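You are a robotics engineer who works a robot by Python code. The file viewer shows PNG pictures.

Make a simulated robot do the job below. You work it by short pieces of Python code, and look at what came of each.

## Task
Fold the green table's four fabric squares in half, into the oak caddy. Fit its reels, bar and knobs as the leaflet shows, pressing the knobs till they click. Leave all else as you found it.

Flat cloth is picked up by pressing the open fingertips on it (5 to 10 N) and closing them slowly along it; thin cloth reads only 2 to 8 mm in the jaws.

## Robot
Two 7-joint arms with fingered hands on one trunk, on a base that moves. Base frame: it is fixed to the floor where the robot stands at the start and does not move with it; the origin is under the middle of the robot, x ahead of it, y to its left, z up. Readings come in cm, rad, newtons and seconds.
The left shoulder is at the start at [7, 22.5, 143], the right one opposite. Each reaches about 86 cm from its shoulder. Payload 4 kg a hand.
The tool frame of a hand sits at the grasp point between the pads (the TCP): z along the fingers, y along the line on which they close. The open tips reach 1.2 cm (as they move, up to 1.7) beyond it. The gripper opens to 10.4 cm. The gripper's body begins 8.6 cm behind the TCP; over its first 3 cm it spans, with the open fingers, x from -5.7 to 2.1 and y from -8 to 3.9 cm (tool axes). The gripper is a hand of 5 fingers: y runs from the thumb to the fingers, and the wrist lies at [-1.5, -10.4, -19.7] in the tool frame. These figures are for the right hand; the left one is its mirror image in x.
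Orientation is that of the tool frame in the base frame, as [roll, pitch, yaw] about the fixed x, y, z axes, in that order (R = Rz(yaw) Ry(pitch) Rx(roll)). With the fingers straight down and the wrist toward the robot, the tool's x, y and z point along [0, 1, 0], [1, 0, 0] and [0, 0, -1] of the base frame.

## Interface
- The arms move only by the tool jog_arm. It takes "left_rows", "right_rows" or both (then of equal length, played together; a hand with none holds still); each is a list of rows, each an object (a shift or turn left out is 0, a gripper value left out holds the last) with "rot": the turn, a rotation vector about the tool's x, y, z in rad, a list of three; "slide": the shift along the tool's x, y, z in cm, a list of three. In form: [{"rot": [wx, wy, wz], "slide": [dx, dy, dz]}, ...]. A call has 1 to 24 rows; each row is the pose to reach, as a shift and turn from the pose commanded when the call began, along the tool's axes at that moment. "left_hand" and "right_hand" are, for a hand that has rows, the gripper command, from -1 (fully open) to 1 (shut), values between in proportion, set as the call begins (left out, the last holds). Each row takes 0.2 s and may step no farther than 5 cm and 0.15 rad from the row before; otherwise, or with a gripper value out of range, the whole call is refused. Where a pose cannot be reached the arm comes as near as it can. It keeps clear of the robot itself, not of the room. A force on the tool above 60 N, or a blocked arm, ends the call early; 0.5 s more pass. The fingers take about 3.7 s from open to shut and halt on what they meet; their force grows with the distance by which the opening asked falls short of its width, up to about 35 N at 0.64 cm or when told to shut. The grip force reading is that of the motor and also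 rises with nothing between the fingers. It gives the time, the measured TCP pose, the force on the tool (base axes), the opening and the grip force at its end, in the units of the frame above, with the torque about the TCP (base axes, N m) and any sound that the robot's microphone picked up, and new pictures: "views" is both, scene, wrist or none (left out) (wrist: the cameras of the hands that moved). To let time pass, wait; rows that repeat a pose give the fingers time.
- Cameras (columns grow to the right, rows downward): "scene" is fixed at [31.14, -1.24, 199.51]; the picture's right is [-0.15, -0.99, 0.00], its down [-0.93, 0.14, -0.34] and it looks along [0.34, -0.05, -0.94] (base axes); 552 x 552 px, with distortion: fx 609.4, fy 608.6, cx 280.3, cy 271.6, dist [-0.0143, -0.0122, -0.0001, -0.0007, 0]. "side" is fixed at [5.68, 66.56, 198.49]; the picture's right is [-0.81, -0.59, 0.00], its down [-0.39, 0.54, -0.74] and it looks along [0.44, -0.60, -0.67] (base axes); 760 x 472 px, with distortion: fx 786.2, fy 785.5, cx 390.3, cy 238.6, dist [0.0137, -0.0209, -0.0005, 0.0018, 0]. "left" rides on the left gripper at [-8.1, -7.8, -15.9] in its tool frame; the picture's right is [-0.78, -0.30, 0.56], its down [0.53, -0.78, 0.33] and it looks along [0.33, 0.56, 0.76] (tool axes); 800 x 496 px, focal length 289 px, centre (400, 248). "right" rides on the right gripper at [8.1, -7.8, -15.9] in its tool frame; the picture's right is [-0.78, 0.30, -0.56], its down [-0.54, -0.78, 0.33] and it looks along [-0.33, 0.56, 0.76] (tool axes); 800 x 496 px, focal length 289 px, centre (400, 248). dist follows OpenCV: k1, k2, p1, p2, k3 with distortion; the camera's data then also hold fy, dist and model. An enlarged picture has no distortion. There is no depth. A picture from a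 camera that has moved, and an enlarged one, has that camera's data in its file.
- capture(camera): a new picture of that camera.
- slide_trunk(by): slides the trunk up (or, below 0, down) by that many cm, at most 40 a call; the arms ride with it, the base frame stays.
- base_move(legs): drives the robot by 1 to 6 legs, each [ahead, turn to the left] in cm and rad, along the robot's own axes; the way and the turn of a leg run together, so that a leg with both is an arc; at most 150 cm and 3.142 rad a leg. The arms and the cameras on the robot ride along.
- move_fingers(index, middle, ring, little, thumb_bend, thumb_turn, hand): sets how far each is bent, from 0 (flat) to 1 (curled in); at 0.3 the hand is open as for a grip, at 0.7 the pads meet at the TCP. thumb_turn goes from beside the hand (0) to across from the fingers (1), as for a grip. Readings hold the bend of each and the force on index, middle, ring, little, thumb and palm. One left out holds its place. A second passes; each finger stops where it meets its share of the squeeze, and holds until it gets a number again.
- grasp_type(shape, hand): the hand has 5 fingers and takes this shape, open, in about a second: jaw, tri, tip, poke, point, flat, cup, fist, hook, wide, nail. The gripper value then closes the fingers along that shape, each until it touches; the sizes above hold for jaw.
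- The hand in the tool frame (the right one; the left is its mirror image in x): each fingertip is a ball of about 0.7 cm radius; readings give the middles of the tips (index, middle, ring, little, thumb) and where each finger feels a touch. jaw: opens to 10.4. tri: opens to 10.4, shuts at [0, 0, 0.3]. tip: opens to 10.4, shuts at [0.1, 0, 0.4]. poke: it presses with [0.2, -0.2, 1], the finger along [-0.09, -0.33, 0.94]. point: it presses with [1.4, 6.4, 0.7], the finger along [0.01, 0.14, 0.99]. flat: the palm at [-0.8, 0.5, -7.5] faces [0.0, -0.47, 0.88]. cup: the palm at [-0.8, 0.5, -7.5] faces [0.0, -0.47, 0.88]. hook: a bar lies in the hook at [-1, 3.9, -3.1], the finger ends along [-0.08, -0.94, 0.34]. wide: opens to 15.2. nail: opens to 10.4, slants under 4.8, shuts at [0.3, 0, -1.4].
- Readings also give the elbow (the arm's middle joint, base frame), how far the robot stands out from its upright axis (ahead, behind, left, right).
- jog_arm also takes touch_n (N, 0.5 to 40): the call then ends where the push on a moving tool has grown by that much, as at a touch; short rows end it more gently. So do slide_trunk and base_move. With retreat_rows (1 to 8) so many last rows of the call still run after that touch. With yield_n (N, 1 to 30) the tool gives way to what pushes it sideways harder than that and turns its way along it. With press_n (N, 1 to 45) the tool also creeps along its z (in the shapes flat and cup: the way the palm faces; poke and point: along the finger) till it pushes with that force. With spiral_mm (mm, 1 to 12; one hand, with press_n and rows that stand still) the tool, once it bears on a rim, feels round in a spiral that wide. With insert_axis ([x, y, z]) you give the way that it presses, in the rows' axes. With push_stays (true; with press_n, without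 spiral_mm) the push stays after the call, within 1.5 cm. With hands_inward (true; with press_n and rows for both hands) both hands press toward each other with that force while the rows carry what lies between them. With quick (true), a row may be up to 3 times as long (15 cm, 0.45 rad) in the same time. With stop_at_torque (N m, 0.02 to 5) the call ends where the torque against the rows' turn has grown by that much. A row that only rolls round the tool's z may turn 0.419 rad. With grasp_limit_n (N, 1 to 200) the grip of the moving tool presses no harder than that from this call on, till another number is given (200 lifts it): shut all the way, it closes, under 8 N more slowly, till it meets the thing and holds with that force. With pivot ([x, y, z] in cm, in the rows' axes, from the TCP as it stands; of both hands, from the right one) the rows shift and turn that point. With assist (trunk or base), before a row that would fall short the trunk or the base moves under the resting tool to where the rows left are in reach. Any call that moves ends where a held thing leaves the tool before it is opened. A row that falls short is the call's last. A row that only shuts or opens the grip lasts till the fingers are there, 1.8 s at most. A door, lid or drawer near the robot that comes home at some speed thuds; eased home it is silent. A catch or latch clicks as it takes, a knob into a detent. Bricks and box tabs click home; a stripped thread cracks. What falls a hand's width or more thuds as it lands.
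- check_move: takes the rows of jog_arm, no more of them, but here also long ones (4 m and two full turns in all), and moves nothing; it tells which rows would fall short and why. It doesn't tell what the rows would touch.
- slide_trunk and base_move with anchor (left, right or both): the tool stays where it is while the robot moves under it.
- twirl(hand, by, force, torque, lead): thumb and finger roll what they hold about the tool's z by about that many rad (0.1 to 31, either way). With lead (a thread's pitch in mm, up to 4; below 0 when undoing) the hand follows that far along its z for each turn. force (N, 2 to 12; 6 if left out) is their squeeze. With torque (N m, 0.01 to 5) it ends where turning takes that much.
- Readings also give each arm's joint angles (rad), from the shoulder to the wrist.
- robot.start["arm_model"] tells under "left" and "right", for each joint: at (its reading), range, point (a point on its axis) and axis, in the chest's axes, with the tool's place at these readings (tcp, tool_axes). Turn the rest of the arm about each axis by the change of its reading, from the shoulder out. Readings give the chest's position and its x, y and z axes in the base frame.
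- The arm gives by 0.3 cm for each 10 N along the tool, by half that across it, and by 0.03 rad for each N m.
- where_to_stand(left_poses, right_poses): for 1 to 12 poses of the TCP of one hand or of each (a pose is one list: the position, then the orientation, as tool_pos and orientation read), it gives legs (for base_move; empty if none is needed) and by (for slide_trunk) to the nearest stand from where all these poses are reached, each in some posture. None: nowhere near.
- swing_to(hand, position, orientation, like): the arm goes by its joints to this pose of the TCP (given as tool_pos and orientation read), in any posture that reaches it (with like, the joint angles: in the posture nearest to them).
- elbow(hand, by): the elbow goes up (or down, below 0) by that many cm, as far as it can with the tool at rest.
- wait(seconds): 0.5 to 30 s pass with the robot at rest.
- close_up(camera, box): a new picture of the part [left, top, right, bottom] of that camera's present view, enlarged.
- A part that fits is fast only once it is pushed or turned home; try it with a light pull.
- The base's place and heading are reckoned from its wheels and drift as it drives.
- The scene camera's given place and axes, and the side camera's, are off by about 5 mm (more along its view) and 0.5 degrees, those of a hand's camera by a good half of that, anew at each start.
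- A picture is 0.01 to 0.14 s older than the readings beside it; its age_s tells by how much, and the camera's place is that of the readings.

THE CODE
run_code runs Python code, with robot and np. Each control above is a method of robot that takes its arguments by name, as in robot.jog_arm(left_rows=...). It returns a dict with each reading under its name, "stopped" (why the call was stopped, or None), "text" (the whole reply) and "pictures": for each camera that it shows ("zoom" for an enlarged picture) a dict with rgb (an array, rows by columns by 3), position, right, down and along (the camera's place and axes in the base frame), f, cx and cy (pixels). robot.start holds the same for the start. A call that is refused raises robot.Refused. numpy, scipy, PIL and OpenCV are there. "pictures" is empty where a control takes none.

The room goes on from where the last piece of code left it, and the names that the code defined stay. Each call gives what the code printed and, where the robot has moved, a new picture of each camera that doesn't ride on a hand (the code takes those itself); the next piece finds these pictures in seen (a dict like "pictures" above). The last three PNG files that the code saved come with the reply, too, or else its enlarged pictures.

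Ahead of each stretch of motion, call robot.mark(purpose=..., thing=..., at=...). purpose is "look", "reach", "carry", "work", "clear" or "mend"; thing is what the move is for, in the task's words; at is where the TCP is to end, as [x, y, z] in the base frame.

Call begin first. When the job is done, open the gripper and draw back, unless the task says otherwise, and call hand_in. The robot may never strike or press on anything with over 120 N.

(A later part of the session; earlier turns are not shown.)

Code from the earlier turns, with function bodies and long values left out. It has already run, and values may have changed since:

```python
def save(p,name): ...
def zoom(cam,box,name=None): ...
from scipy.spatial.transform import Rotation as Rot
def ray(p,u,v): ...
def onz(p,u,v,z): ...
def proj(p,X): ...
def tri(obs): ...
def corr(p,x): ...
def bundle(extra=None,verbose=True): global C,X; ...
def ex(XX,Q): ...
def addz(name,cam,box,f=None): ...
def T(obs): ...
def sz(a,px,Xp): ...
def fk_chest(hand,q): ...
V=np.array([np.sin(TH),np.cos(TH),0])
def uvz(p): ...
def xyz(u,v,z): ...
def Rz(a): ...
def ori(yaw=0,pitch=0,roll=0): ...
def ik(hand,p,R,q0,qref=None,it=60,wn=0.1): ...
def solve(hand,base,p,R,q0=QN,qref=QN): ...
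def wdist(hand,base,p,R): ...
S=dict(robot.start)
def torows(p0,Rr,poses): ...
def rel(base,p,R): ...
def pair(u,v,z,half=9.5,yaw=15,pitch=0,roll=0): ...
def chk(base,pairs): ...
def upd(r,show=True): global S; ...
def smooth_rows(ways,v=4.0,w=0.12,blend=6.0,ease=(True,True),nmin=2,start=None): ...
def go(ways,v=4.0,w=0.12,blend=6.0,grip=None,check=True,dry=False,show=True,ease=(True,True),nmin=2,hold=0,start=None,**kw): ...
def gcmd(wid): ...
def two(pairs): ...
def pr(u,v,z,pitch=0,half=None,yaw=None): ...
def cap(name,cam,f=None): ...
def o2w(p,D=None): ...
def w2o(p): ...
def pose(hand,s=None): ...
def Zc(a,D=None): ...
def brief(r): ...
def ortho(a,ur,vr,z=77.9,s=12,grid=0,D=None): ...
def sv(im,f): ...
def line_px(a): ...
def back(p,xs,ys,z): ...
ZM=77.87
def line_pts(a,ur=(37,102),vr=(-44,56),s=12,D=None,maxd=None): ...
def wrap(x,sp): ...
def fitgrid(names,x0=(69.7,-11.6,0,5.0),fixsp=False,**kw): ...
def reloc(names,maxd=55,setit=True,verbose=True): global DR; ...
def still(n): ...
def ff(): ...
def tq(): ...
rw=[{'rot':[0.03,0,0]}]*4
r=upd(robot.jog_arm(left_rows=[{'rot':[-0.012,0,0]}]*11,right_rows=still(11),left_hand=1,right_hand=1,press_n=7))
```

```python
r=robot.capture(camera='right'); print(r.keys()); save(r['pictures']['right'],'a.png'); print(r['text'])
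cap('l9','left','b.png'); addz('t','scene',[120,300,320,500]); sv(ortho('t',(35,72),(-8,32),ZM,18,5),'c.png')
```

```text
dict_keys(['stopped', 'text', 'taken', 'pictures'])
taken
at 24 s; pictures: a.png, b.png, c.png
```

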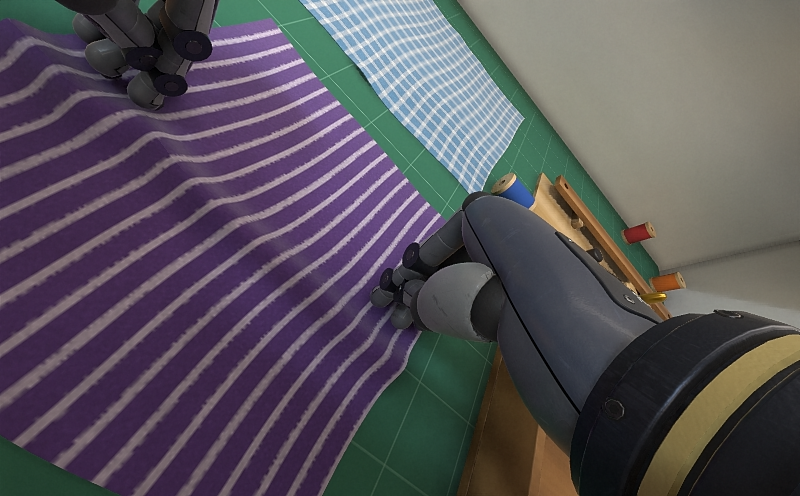

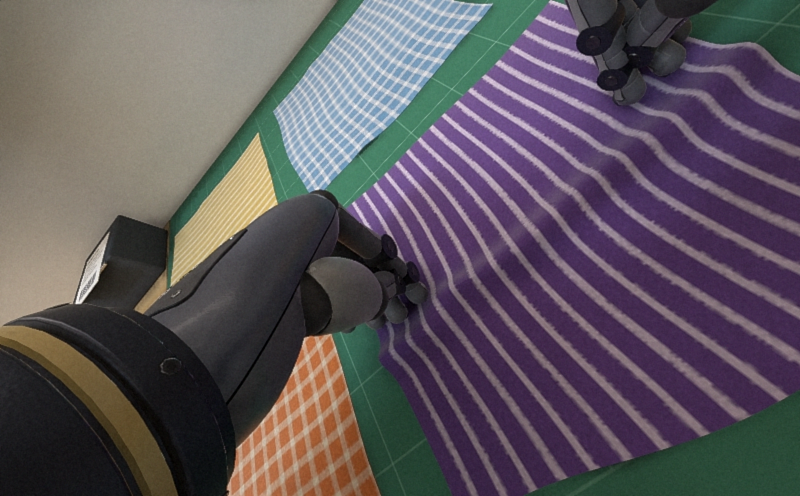

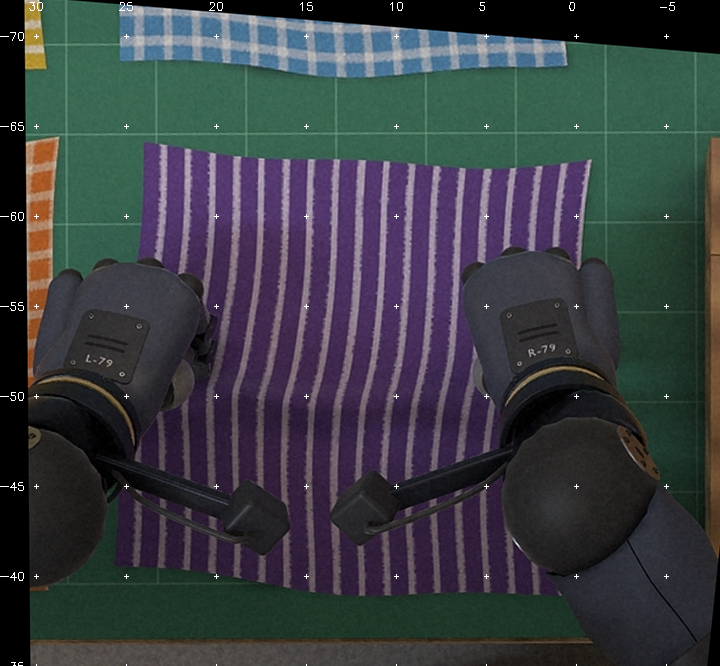

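```python
def tilt(R,a): return R@Rot.from_rotvec([a,0,0]).as_matrix()
def cp(uL,uR,v,z,t=0.0):
    (pl,Rl),_=pr(uL,v,z); _,(p2,R2)=pr(uR,v,z)
    return (pl,tilt(Rl,t)),(p2,tilt(R2,t))
robot.mark(purpose='mend',thing='purple fabric square',at=xyz(51.5,12.4,79.2).tolist())
go(two([cp(52.0,51.0,12.4,81.3,-0.018)]),v=1.5,grip=gcmd(9.0),ease=(False,True),hold=13,grasp_limit_n=15)
print(S['left_fingertips'],S['right_fingertips'])
addz('t','scene',[120,300,320,500]); sv(ortho('t',(35,72),(-8,32),ZM,18,5),'c.png'); cap('r9','right','a.png');
```

```text
t 27.4 stopped: None | base [9.3, 8.64, -0.337] chest z 132.04 {'left_mean force': [-1.68, 1.09, -1.61], 'right_mean force': [-1.61, 0.11, 0.4], "left joints allow a turn about the tool's z of": [1.047, -1.92], "right joints allow a turn about the tool's z of": [0.524, -2.967]}
   left [51.98 21.6  81.24] F [-1.7, 1.0, -1.7] w 8.98 g 0.0 elb [ 31.  52. 111.]
   right [51.    3.19 81.27] F [-1.6, 0.1, 0.4] w 9.31 g 0.0 elb [ 16. -19. 100.]
[[-0.61, 5.17, 0.43], [1.15, 5.2, 0.4], [2.79, 5.22, -0.02], [4.28, 5.25, -1.76], [0.08, -5.26, 0.26]] [[0.57, 5.19, 0.44], [-1.06, 5.26, 0.34], [-2.83, 5.25, 0.01], [-4.37, 5.25, -1.78], [0.04, -5.31, 0.28]]
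at 27 s; pictures: scene, side, c.png, a.png
```

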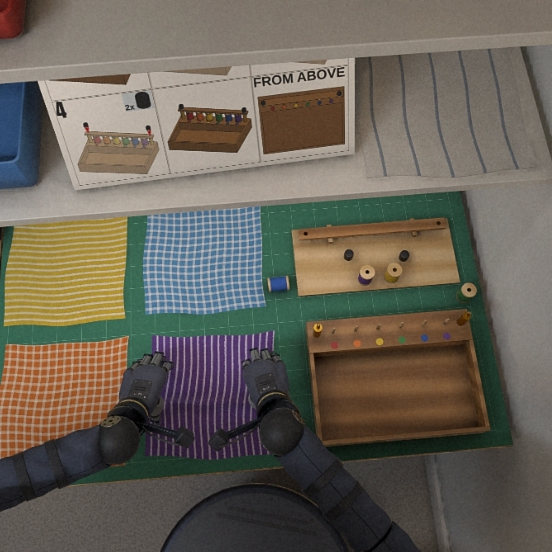

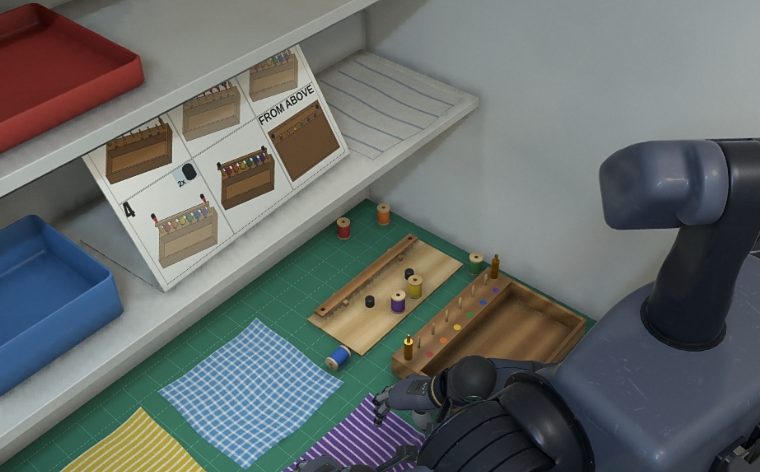

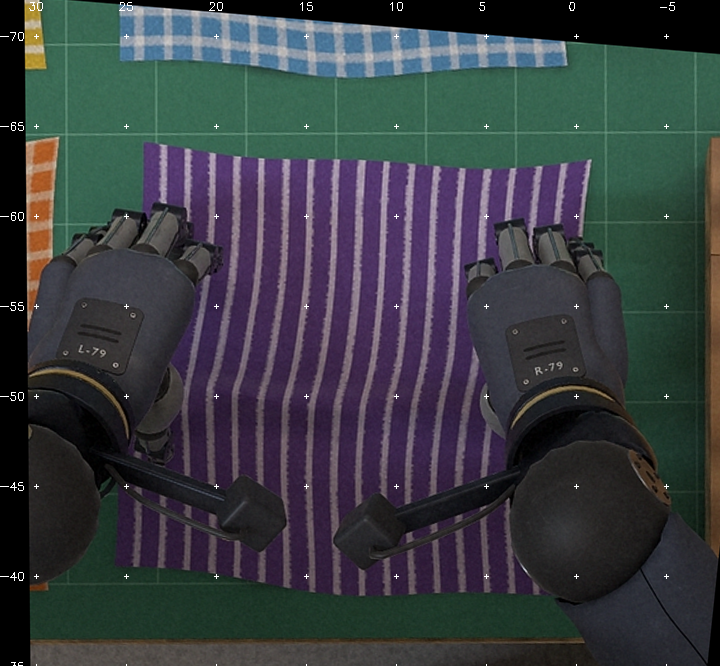

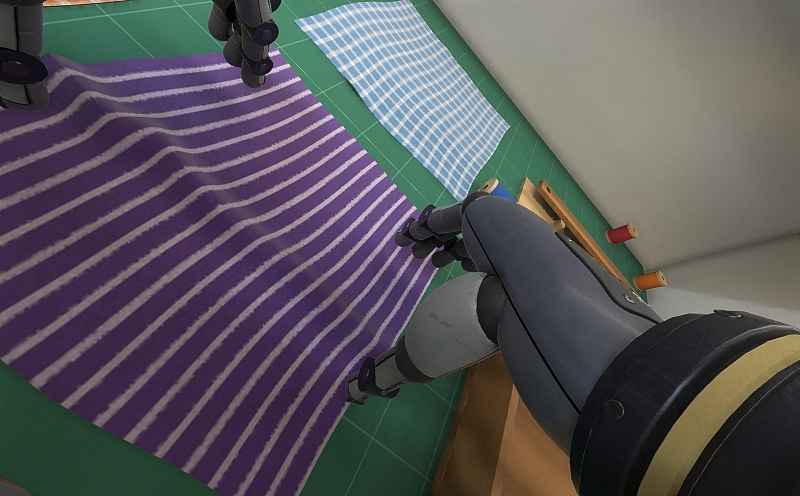

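```python
def tips():
    for h in('left','right'):
        t=np.array(S[h+'_fingertips']); print('  ',h,'bend',S[h+'_bend'],'y',t[:,1].tolist(),'z',t[:,2].tolist(),'ff',S[h+'_finger forces'],'Fm',S.get(h+'_mean force'))
def brief(r):
    print('t',r.get('time_s'),'stopped:',r.get('stopped'),'| base',r.get('robot x, y, heading'),'chest z',r['chest position'][2], {k:v for k,v in r.items() if k not in robot.start and 'fingertips' not in k and 'joints allow' not in k and 'mean' not in k and not k.startswith('stopped')})
    for h in('left','right'):
        print('  ',h,uvz(o2w(r[h+'_tool_pos'])).round(2),'F',r[h+'_wrist_force'],'w',r[h+'_gripper_width'],'g',r[h+'_grasp_force'],'elb',uvz(r[h+'_elbow']).round(0))
rw=[{'slide':[0,0,z]} for z in (0.8,1.5,1.8,1.8,1.8,1.8)]
r=upd(robot.jog_arm(left_rows=rw,right_rows=rw,press_n=8)); tips()
robot.mark(purpose='work',thing='purple fabric square',at=xyz(51.5,12.4,79.2).tolist())
rw=[{'rot':[-0.001*k,0,0]} for k in range(1,7)]
r=upd(robot.jog_arm(left_rows=rw,right_rows=rw,left_hand=gcmd(6),right_hand=gcmd(6),press_n=8)); tips()
cap('r9','right','a.png'); cap('l9','left','b.png');addz('t','scene',[120,300,320,500]); sv(ortho('t',(35,72),(-8,32),ZM,18,5),'c.png')
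```

```text
t 29.1 stopped: None | base [9.3, 8.64, -0.337] chest z 132.04 {}
   left [51.98 21.55 79.19] F [-0.9, 3.4, 8.1] w 8.91 g 0.1 elb [ 31.  52. 110.]
   right [50.83  3.19 79.11] F [-4.0, -0.8, 7.7] w 8.65 g 3.5 elb [ 16. -19. 100.]
   left bend [0.35, 0.35, 0.36, 0.37, 0.36, 0.98] y [5.17, 5.25, 5.22, 5.25, -5.29] z [0.43, 0.49, -0.02, -1.76, 0.28] ff [0.0, 0.0, 0.1, 0.1, 0.1, 0.0] Fm [-1.16, 1.75, 9.33]
   right bend [0.4, 0.38, 0.41, 0.42, 0.36, 0.99] y [4.5, 4.89, 4.59, 4.67, -5.13] z [0.56, 0.45, 0.02, -1.52, 0.25] ff [0.0, 0.0, 0.0, 0.0, 0.3, 0.1] Fm [-2.72, -0.71, 6.44]
t 30.6 stopped: stopped in row 5 (right hand): the held thing left the tool; the commanded pose is now the measured one | base [9.32, 8.63, -0.337] chest z 132.02 {}
   left [51.87 21.48 79.21] F [-1.0, 0.1, 2.0] w 3.54 g 9.2 elb [ 31.  52. 110.]
   right [50.98  3.19 79.15] F [0.2, -0.3, 2.7] w 6.2 g 0.1 elb [ 16. -19. 100.]
   left bend [0.59, 0.55, 0.57, 0.57, 0.59, 1.0] y [2.09, 2.65, 2.4, 2.6, -1.58] z [0.34, 0.33, 0.01, -1.17, 0.13] ff [0.1, 0.0, 0.0, 0.0, 0.1, 0.0] Fm [-1.16, 1.75, 9.33]
   right bend [0.47, 0.47, 0.47, 0.47, 0.46, 0.99] y [3.69, 3.7, 3.68, 3.96, -4.2] z [0.35, 0.39, -0.03, -1.2, 0.3] ff [0.0, 0.0, 0.0, 0.1, 0.1, 0.1] Fm [-2.72, -0.71, 6.44]
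at 31 s; pictures: scene, side, a.png, b.png, c.png
```

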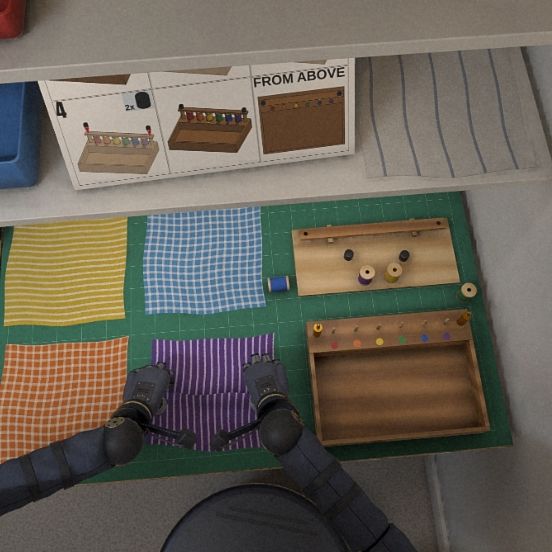

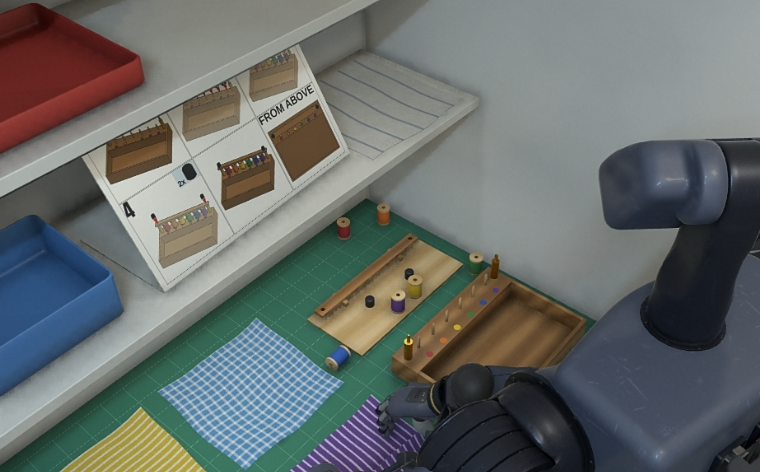

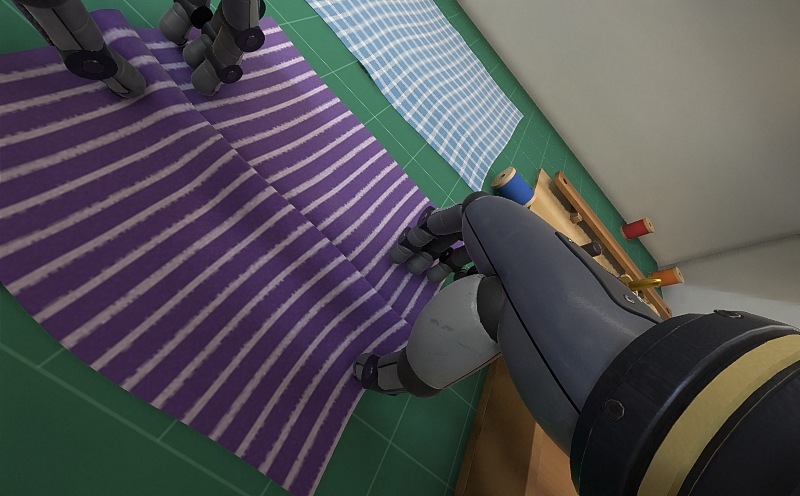

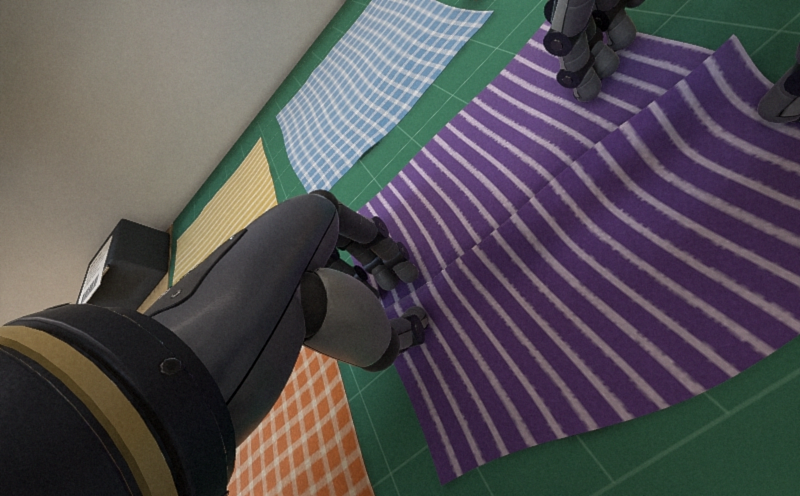

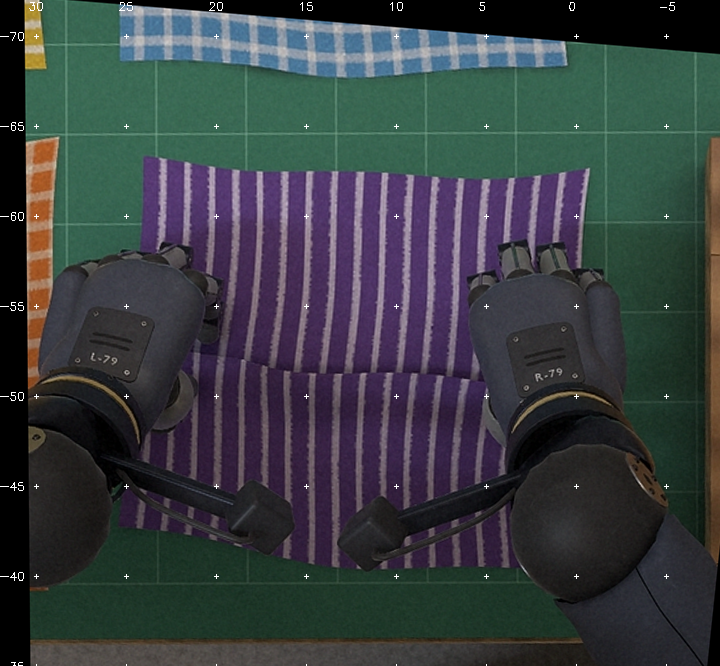

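```python
addz('t1','left',[540,0,800,160],'a.png'); addz('t2','right',[0,0,300,180],'b.png'); addz('t3','side',[280,385,440,472],'c.png')
def onv(p,u,v,vv):
    o,d=ray(p,u,v); return uvz(o+d*(vv-o@V)/(d@V))
print([onv(Zc('l9'),u,v,-0.3).round(1).tolist() for u,v in [(547,22),(632,35),(715,50),(733,36),(748,60),(770,85)]])
```

```text
[[63.2, -0.3, 77.2], [56.0, -0.3, 77.6], [51.3, -0.3, 77.7], [50.7, -0.3, 78.6], [49.7, -0.3, 77.5], [48.5, -0.3, 76.4]]
at 31 s; pictures: a.png, b.png, c.png
```

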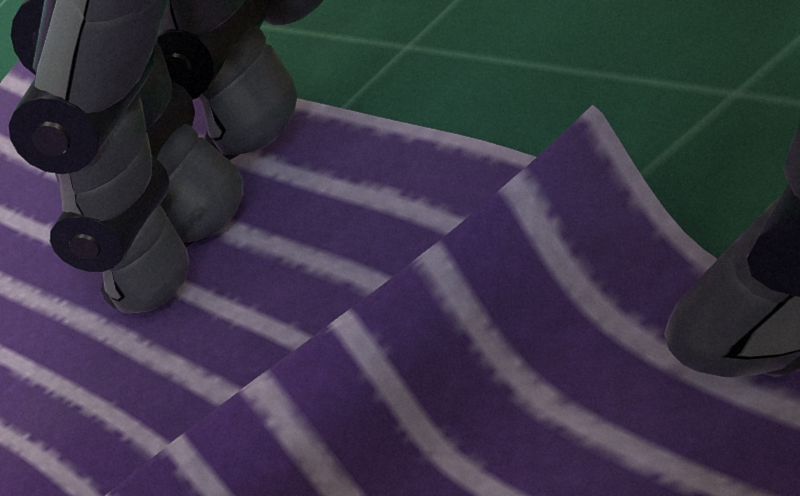

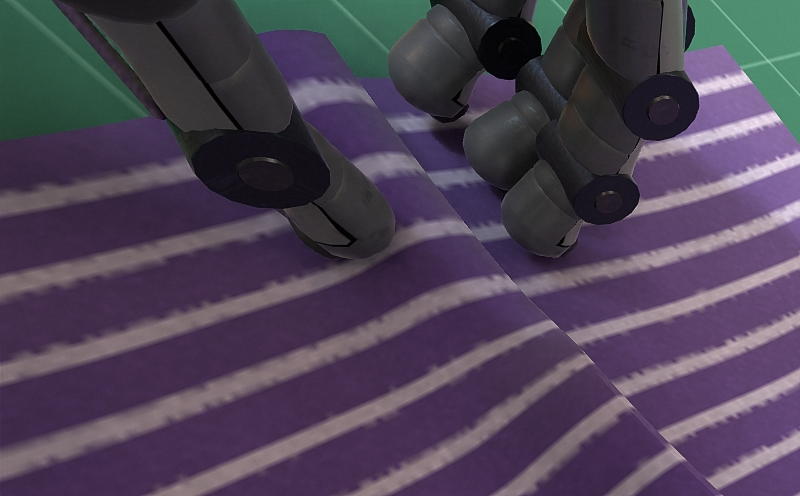

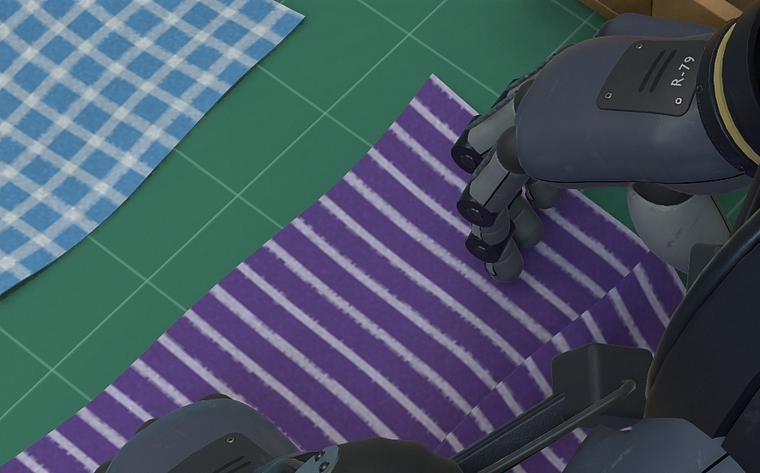

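```python
rw=[{'rot':[-0.002*min(k,8),0,0]} for k in range(1,15)]
r=upd(robot.jog_arm(left_rows=rw,right_rows=rw,left_hand=1,right_hand=1,press_n=3,grasp_limit_n=15)); tips()
addz('t1','left',[540,0,800,160],'a.png'); addz('t2','right',[0,0,300,180],'b.png');addz('t','scene',[120,300,320,500]); sv(ortho('t',(35,72),(-8,32),ZM,18,5),'c.png')
```

```text
t 34.4 stopped: None | base [9.3, 8.64, -0.337] chest z 132.04 {}
   left [51.89 21.5  79.3 ] F [-0.9, 1.9, 5.8] w 0.42 g 15.0 elb [ 31.  52. 110.]
   right [50.86  3.23 79.29] F [-1.0, -1.3, 1.5] w 6.2 g 0.0 elb [ 15. -19. 100.]
   left bend [0.67, 0.7, 0.71, 0.71, 0.72, 1.0] y [0.98, 0.87, 0.37, 0.69, -0.15] z [0.51, 0.24, 0.02, -1.18, -0.02] ff [0.0, 0.1, 0.0, 0.0, 0.0, 0.1] Fm [-1.27, 1.16, 4.1]
   right bend [0.47, 0.47, 0.47, 0.47, 0.45, 1.0] y [3.69, 3.68, 3.68, 3.96, -3.85] z [0.35, 0.27, -0.03, -1.2, 0.24] ff [0.0, 0.0, 0.0, 0.1, 0.0, 0.1] Fm [-0.49, -1.0, 1.68]
at 35 s; pictures: scene, side, a.png, b.png, c.png
```

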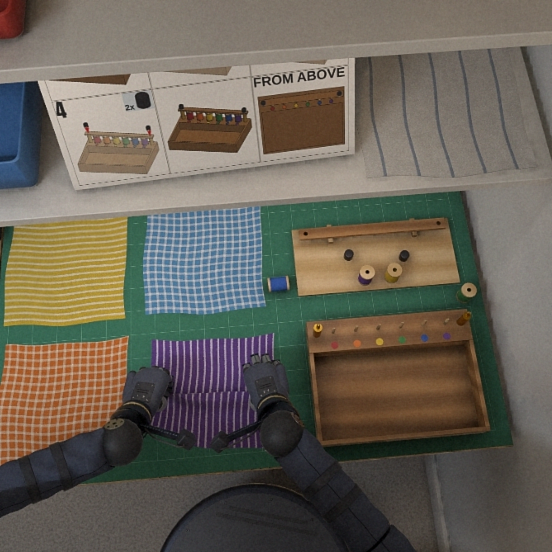

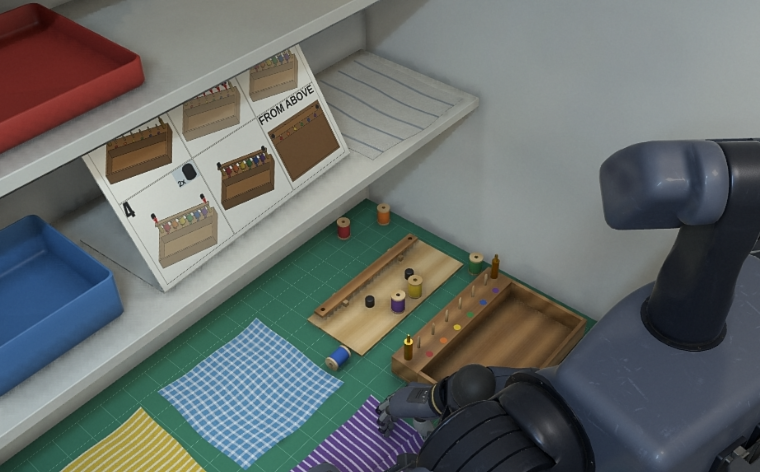

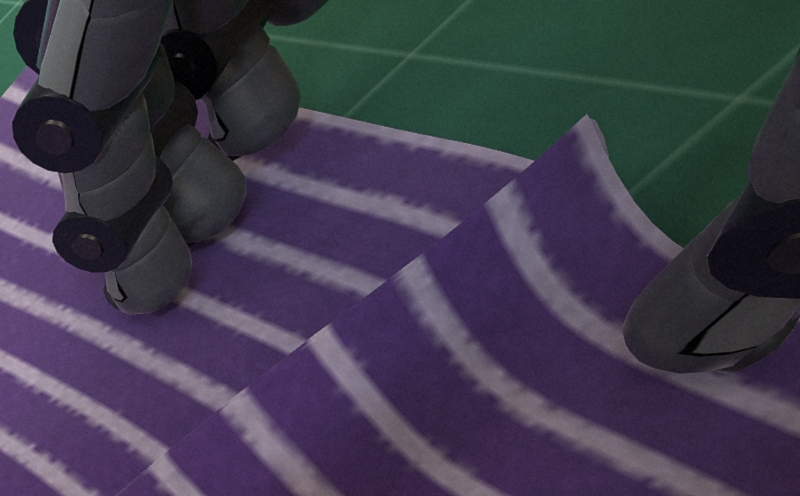

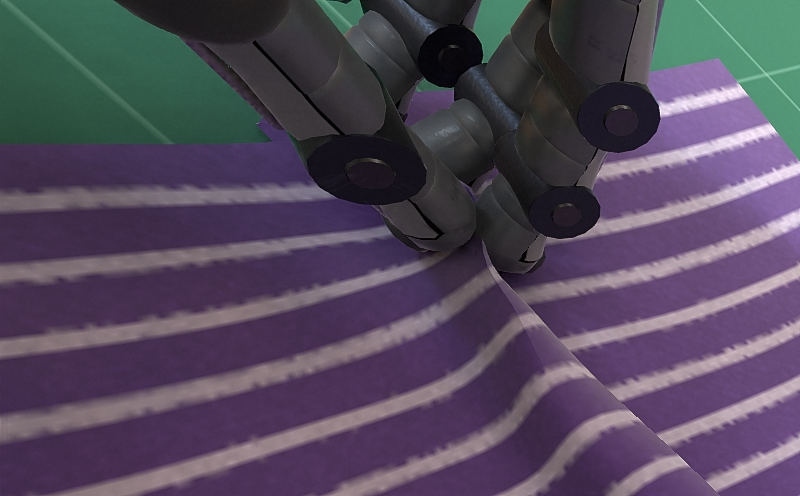

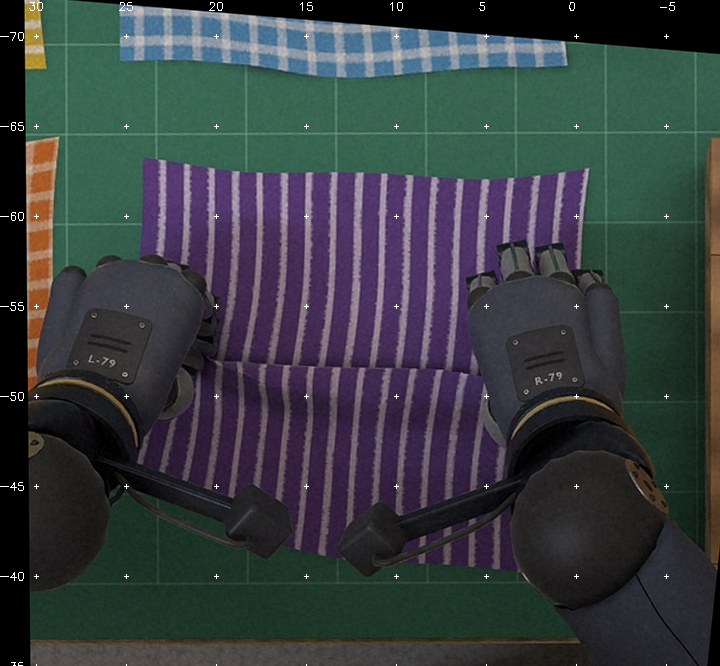

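```python
print(r['text'])
r=upd(robot.jog_arm(right_rows=still(6),right_hand=gcmd(4.5))); tips()
```

```text
time_s: 34.4
left_tool_pos: [53.45, 17.62, 79.3]
left_orientation: [3.114, 0.003, 1.285]
left_wrist_force: [-0.9, 1.9, 5.8]
left_mean force: [-1.27, 1.16, 4.1]
left_ft_torque: [-0.22, -0.27, 0.0]
left_gripper_width: 0.42
left_grasp_force: 15.0
left_shape: jaw
left_bend: [0.67, 0.7, 0.71, 0.71, 0.72, 1.0]
left_finger forces: [0.0, 0.1, 0.0, 0.0, 0.0, 0.1]
left_fingertips: [[-0.66, 0.98, 0.51], [1.18, 0.87, 0.24], [2.72, 0.37, 0.02], [4.26, 0.69, -1.18], [-0.03, -0.15, -0.02]]
left_joint angles: [0.068, 0.878, -0.949, 1.951, -0.127, -0.967, 1.307]
left_elbow: [33.9, 49.6, 109.8]
right_tool_pos: [51.08, -0.53, 79.29]
right_orientation: [3.121, -0.002, 1.709]
right_wrist_force: [-1.0, -1.3, 1.5]
right_mean force: [-0.49, -1.0, 1.68]
right_ft_torque: [0.07, -0.1, 0.02]
right_gripper_width: 6.2
right_grasp_force: 0.0
right_shape: jaw
right_bend: [0.47, 0.47, 0.47, 0.47, 0.45, 1.0]
right_finger forces: [0.0, 0.0, 0.0, 0.1, 0.0, 0.1]
right_fingertips: [[0.64, 3.69, 0.35], [-1.06, 3.68, 0.27], [-2.69, 3.68, -0.03], [-4.32, 3.96, -1.2], [-0.07, -3.85, 0.24]]
right_joint angles: [0.18, 0.133, -0.913, 1.593, -0.086, -1.0, 0.518]
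right_elbow: [14.2, -19.9, 99.9]
left joints allow a turn about the tool's z of: [1.047, -2.094]
right joints allow a turn about the tool's z of: [0.524, -2.618]
trunk travel left (down, up): [-81.5, 12.5]
robot x, y, heading: [9.3, 8.64, -0.337]
stands out: [50.0, 27.0, 55.0, 32.0]
chest position: [9.24, 8.67, 132.04]
chest axes: [[0.9433, -0.332, 0.0002], [0.332, 0.9433, 0.0], [-0.0002, 0.0001, 1.0]]
t 39.1 stopped: None | base [9.3, 8.64, -0.337] chest z 132.04 {}
   left [51.9  21.51 79.29] F [-1.0, 2.1, 5.9] w 0.4 g 15.3 elb [ 31.  52. 110.]
   right [50.88  3.23 79.28] F [-0.8, -1.0, 0.9] w 4.55 g 0.1 elb [ 15. -19. 100.]
   left bend [0.67, 0.7, 0.71, 0.71, 0.72, 1.0] y [0.98, 0.87, 0.27, 0.69, -0.15] z [0.51, 0.24, 0.11, -1.18, -0.02] ff [0.0, 0.1, 0.1, 0.0, 0.0, 0.0] Fm [-0.95, 2.05, 5.89]
   right bend [0.52, 0.53, 0.53, 0.52, 0.51, 1.0] y [3.03, 3.01, 3.05, 3.18, -3.13] z [0.37, 0.39, -0.05, -1.17, 0.23] ff [0.0, 0.1, 0.0, 0.0, 0.1, 0.0] Fm [-0.91, -1.06, 1.01]
at 39 s; pictures: scene, side
```

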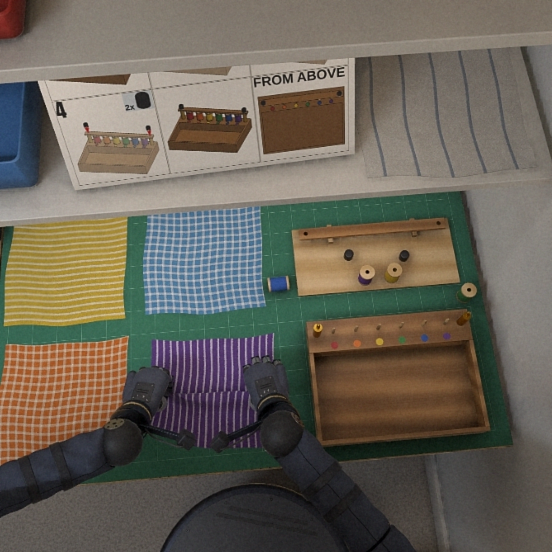

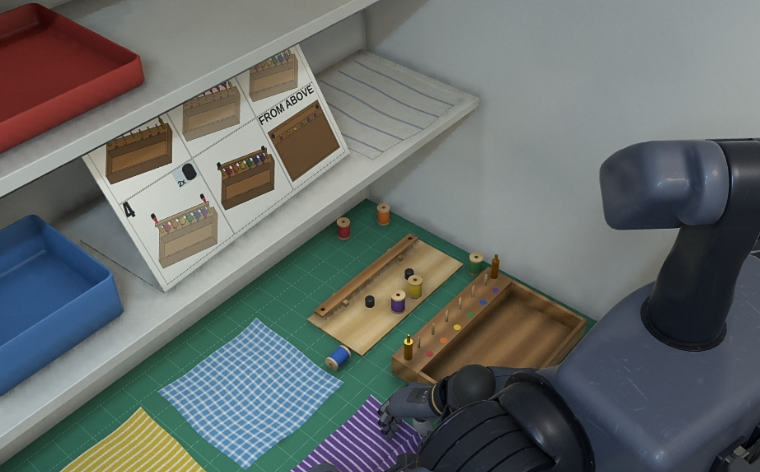

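```python
r=upd(robot.jog_arm(right_rows=[{'slide':[0,0,0.12]}]*12,right_hand=1,grasp_limit_n=15)); tips()
addz('t1','left',[540,0,800,160],'a.png'); cap('t2','right','b.png');addz('t','scene',[120,300,320,500]); sv(ortho('t',(35,72),(-8,32),ZM,18,5),'c.png')
```

```text
t 42.0 stopped: None | base [9.3, 8.64, -0.337] chest z 132.04 {}
   left [51.89 21.51 79.29] F [-0.7, 1.6, 5.8] w 0.4 g 14.6 elb [ 31.  52. 110.]
   right [50.85  3.28 79.19] F [-1.0, 0.6, 2.4] w 0.0 g 15.1 elb [ 15. -19. 100.]
   left bend [0.67, 0.7, 0.71, 0.71, 0.72, 1.0] y [0.98, 0.87, 0.27, 0.69, -0.15] z [0.51, 0.24, 0.11, -1.18, -0.02] ff [0.0, 0.0, 0.1, 0.0, 0.0, 0.1] Fm [-0.6, 1.84, 5.48]
   right bend [0.71, 0.72, 0.72, 0.72, 0.64, 1.0] y [-0.04, -0.24, 0.03, 0.1, -1.25] z [0.21, 0.34, -0.1, -1.27, 0.29] ff [0.0, 0.1, 0.0, 0.0, 0.1, 0.0] Fm [-2.21, -0.28, 3.58]
at 42 s; pictures: scene, side, a.png, b.png, c.png
```

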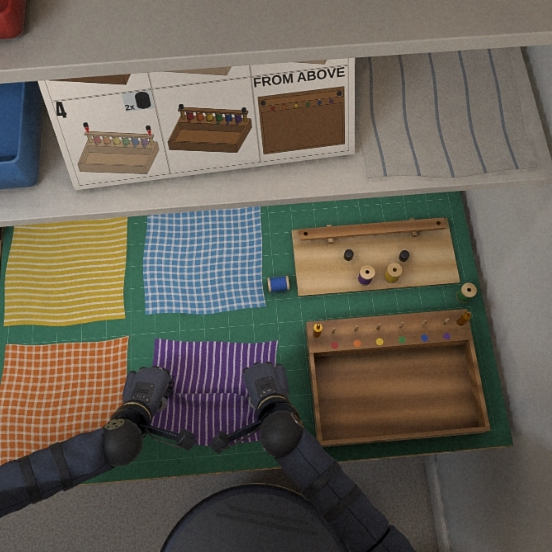

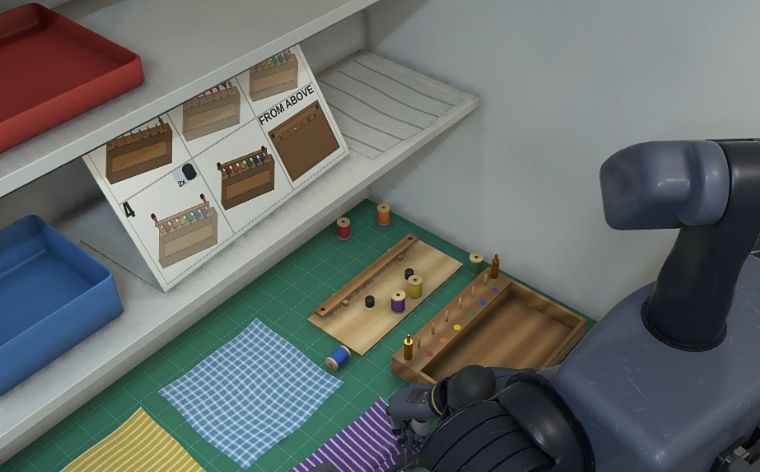

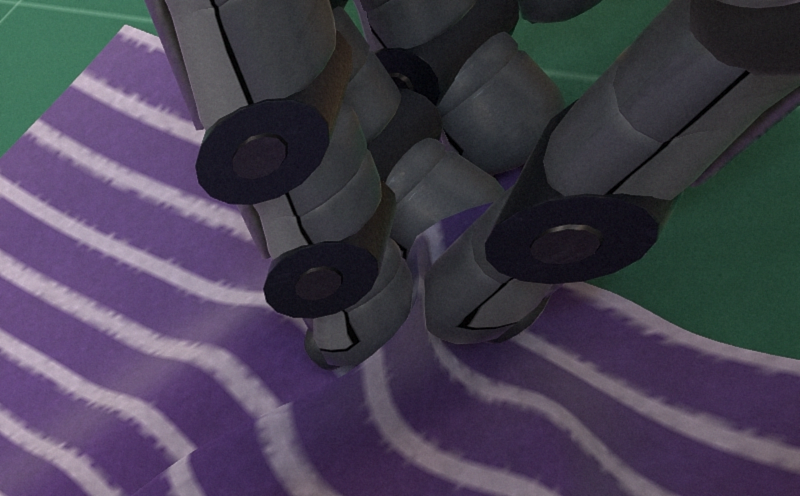

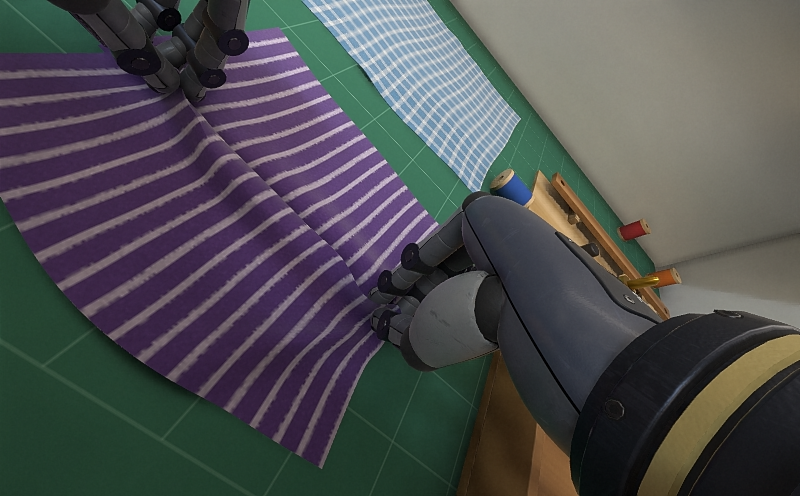

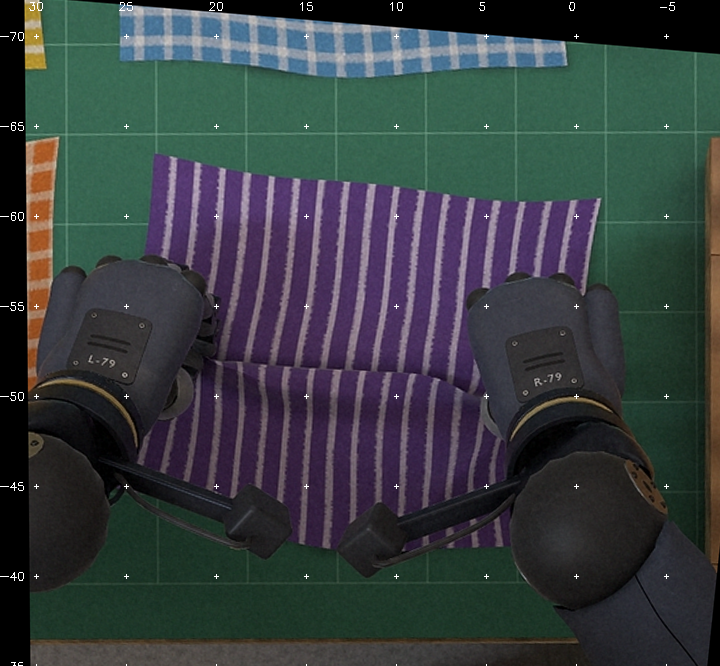

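```python
def simul(hand,rows,show=True):
    c=np.array(S['chest position']); Bc=np.array(S['chest axes']).T
    q=np.array(S[hand+'_joint angles']); p0=np.array(S[hand+'_tool_pos']); Q0=Rot.from_euler('xyz',S[hand+'_orientation']).as_matrix()
    out=[]
    for rw in rows:
        p=p0+Q0@np.array(rw.get('slide',[0,0,0])); R=Q0@Rot.from_rotvec(rw.get('rot',[0,0,0])).as_matrix()
        q,e,pts=ik(hand,Bc.T@(p-c),Bc.T@R,q)
        w=np.array([uvz(o2w(Bc@x+c)) for x in pts]); out.append(np.concatenate([w[3],w[5],[e],q]))
    out=np.array(out)
    if show: print(hand,'elbow min v',out[:,1].min().round(1),'min z',out[:,2].min().round(1),'end elbow',out[-1,:3].round(0),'wrist min v',out[:,4].min().round(1),'maxerr',out[:,6].max().round(2),'q',out[-1,7:].round(2))
    return out
VC=-23.15
ways=two([pr(51.5,12,90),pr(52,7,97),pr(54.5,VC,97)])
rows=go(ways,v=3.5,dry=True)
for h in rows: simul(h,rows[h])
```

```text
16 rows: every row is in reach
left elbow min v 19.4 min z 105.8 end elbow [ 42.  19. 108.] wrist min v -10.3 maxerr 0.0 q [ 0.72 -0.07 -1.11  1.55  0.02 -1.68  1.16]
right elbow min v -37.1 min z 99.9 end elbow [ 15. -37. 109.] wrist min v -36.0 maxerr 0.0 q [ 0.37  0.7  -0.29  1.74  0.87 -1.23 -0.13]
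at 42 s; pictures: scene, side
```

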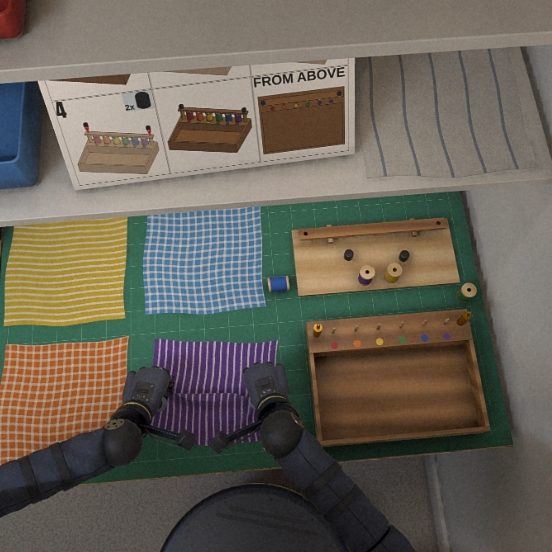

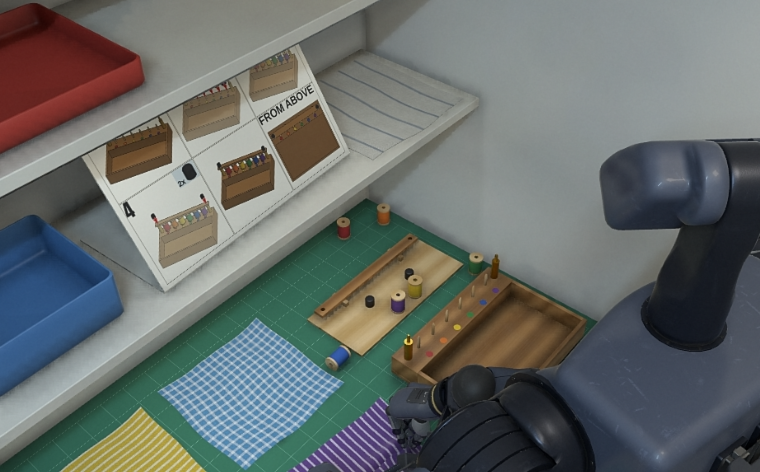

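```python
robot.mark(purpose='carry',thing='purple fabric square',at=xyz(52,4,97).tolist())
ways=two([pr(51.5,12,92),pr(52,4,97)])
rows=smooth_rows(ways,v=2.5)
for h in rows: simul(h,rows[h])
go(ways,v=2.5); print(S['left_joint angles'],S['right_joint angles'])
cap('t1','left','a.png'); cap('t2','right','b.png');addz('t','side',[300,280,560,472],'c.png')
```

```text
left elbow min v 46.5 min z 108.9 end elbow [ 37.  46. 109.] wrist min v 16.8 maxerr 0.0 q [ 0.39  0.73 -0.91  2.34  0.19 -1.62  1.13]
right elbow min v -24.4 min z 99.9 end elbow [ 19. -24. 102.] wrist min v -8.8 maxerr 0.0 q [ 0.35  0.26 -0.7   2.05  0.24 -1.51  0.36]
t 44.5 stopped: None | base [9.3, 8.64, -0.337] chest z 132.09 {}
   left [51.95 13.18 96.81] F [-2.3, 1.4, -0.7] w 0.35 g 15.1 elb [ 37.  46. 109.]
   right [52.03 -5.25 96.97] F [-1.4, 1.5, -1.3] w 0.0 g 14.9 elb [ 20. -26. 103.]
[0.382, 0.73, -0.901, 2.335, 0.187, -1.616, 1.126] [0.384, 0.302, -0.75, 2.054, 0.265, -1.492, 0.419]
at 45 s; pictures: scene, side, a.png, b.png, c.png
```

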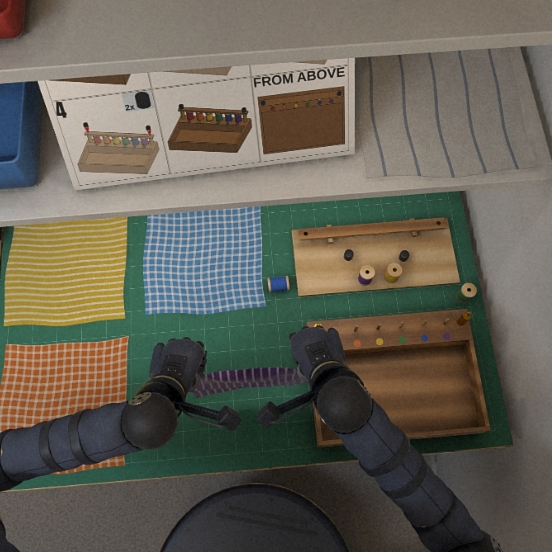

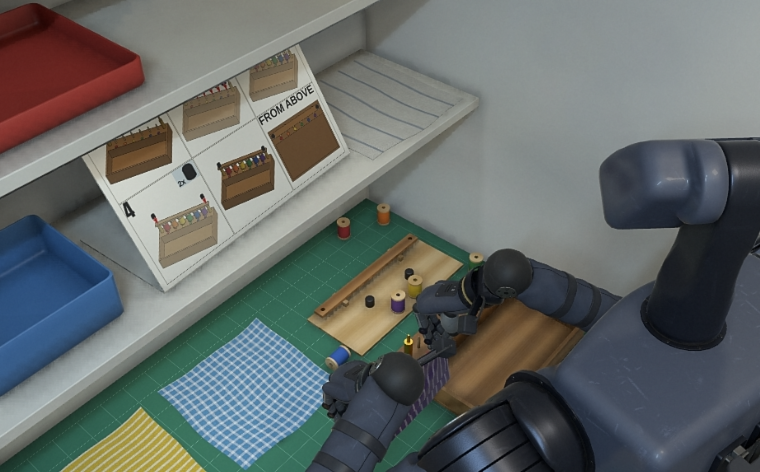

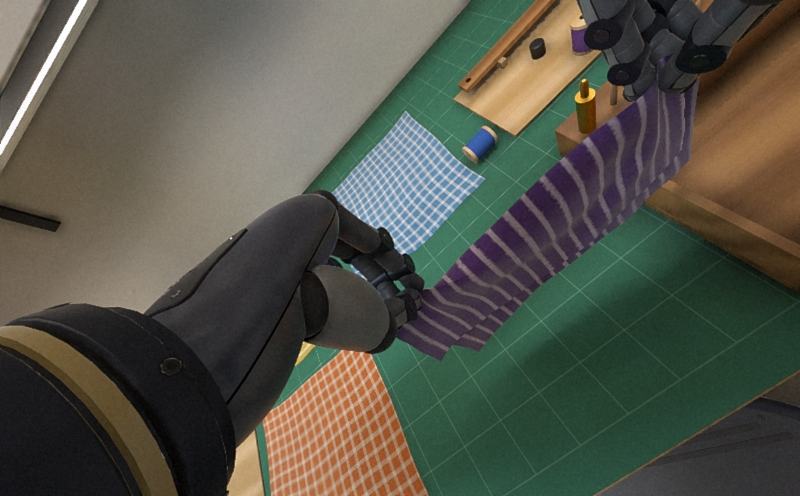

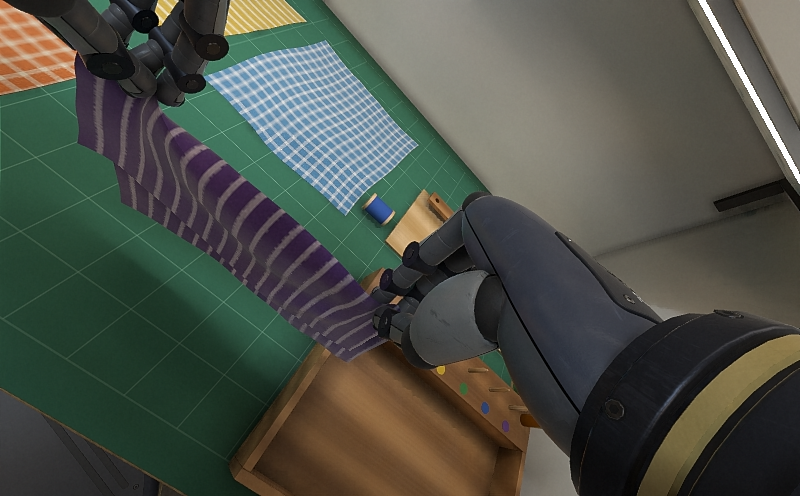

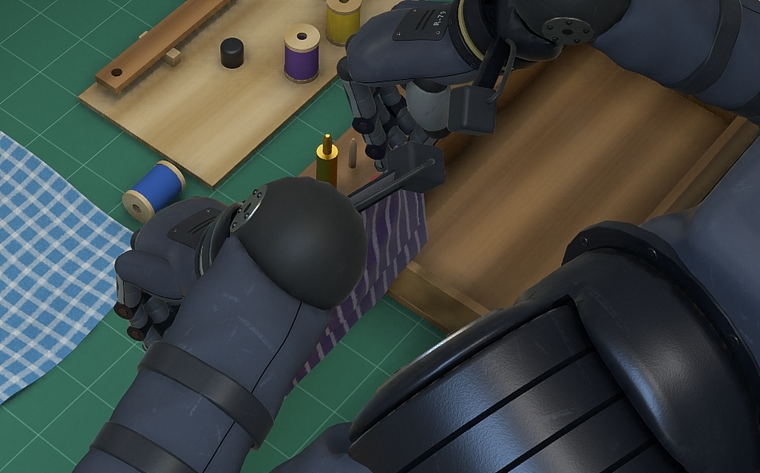

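```python
def TU(obs):
    x,e=T(obs); return uvz(x).round(1),e
print('nearL',TU([('t1',443,360),('t2',80,141)]),'farL',TU([('t1',480,350),('t2',123,203)]),'R',TU([('t1',688,167),('t2',346,361)]))
addz('t3','left',[390,40,730,380],'a.png'); addz('t4','right',[60,50,420,380],'b.png')
```

```text
nearL (array([49.7, 16.1, 89. ]), [0.03, 0.03]) farL (array([50.2, 14.8, 81.7]), [0.05, 0.05]) R (array([ 51.4, -10. ,  81.9]), [0.15, 0.15])
at 46 s; pictures: a.png, b.png
```

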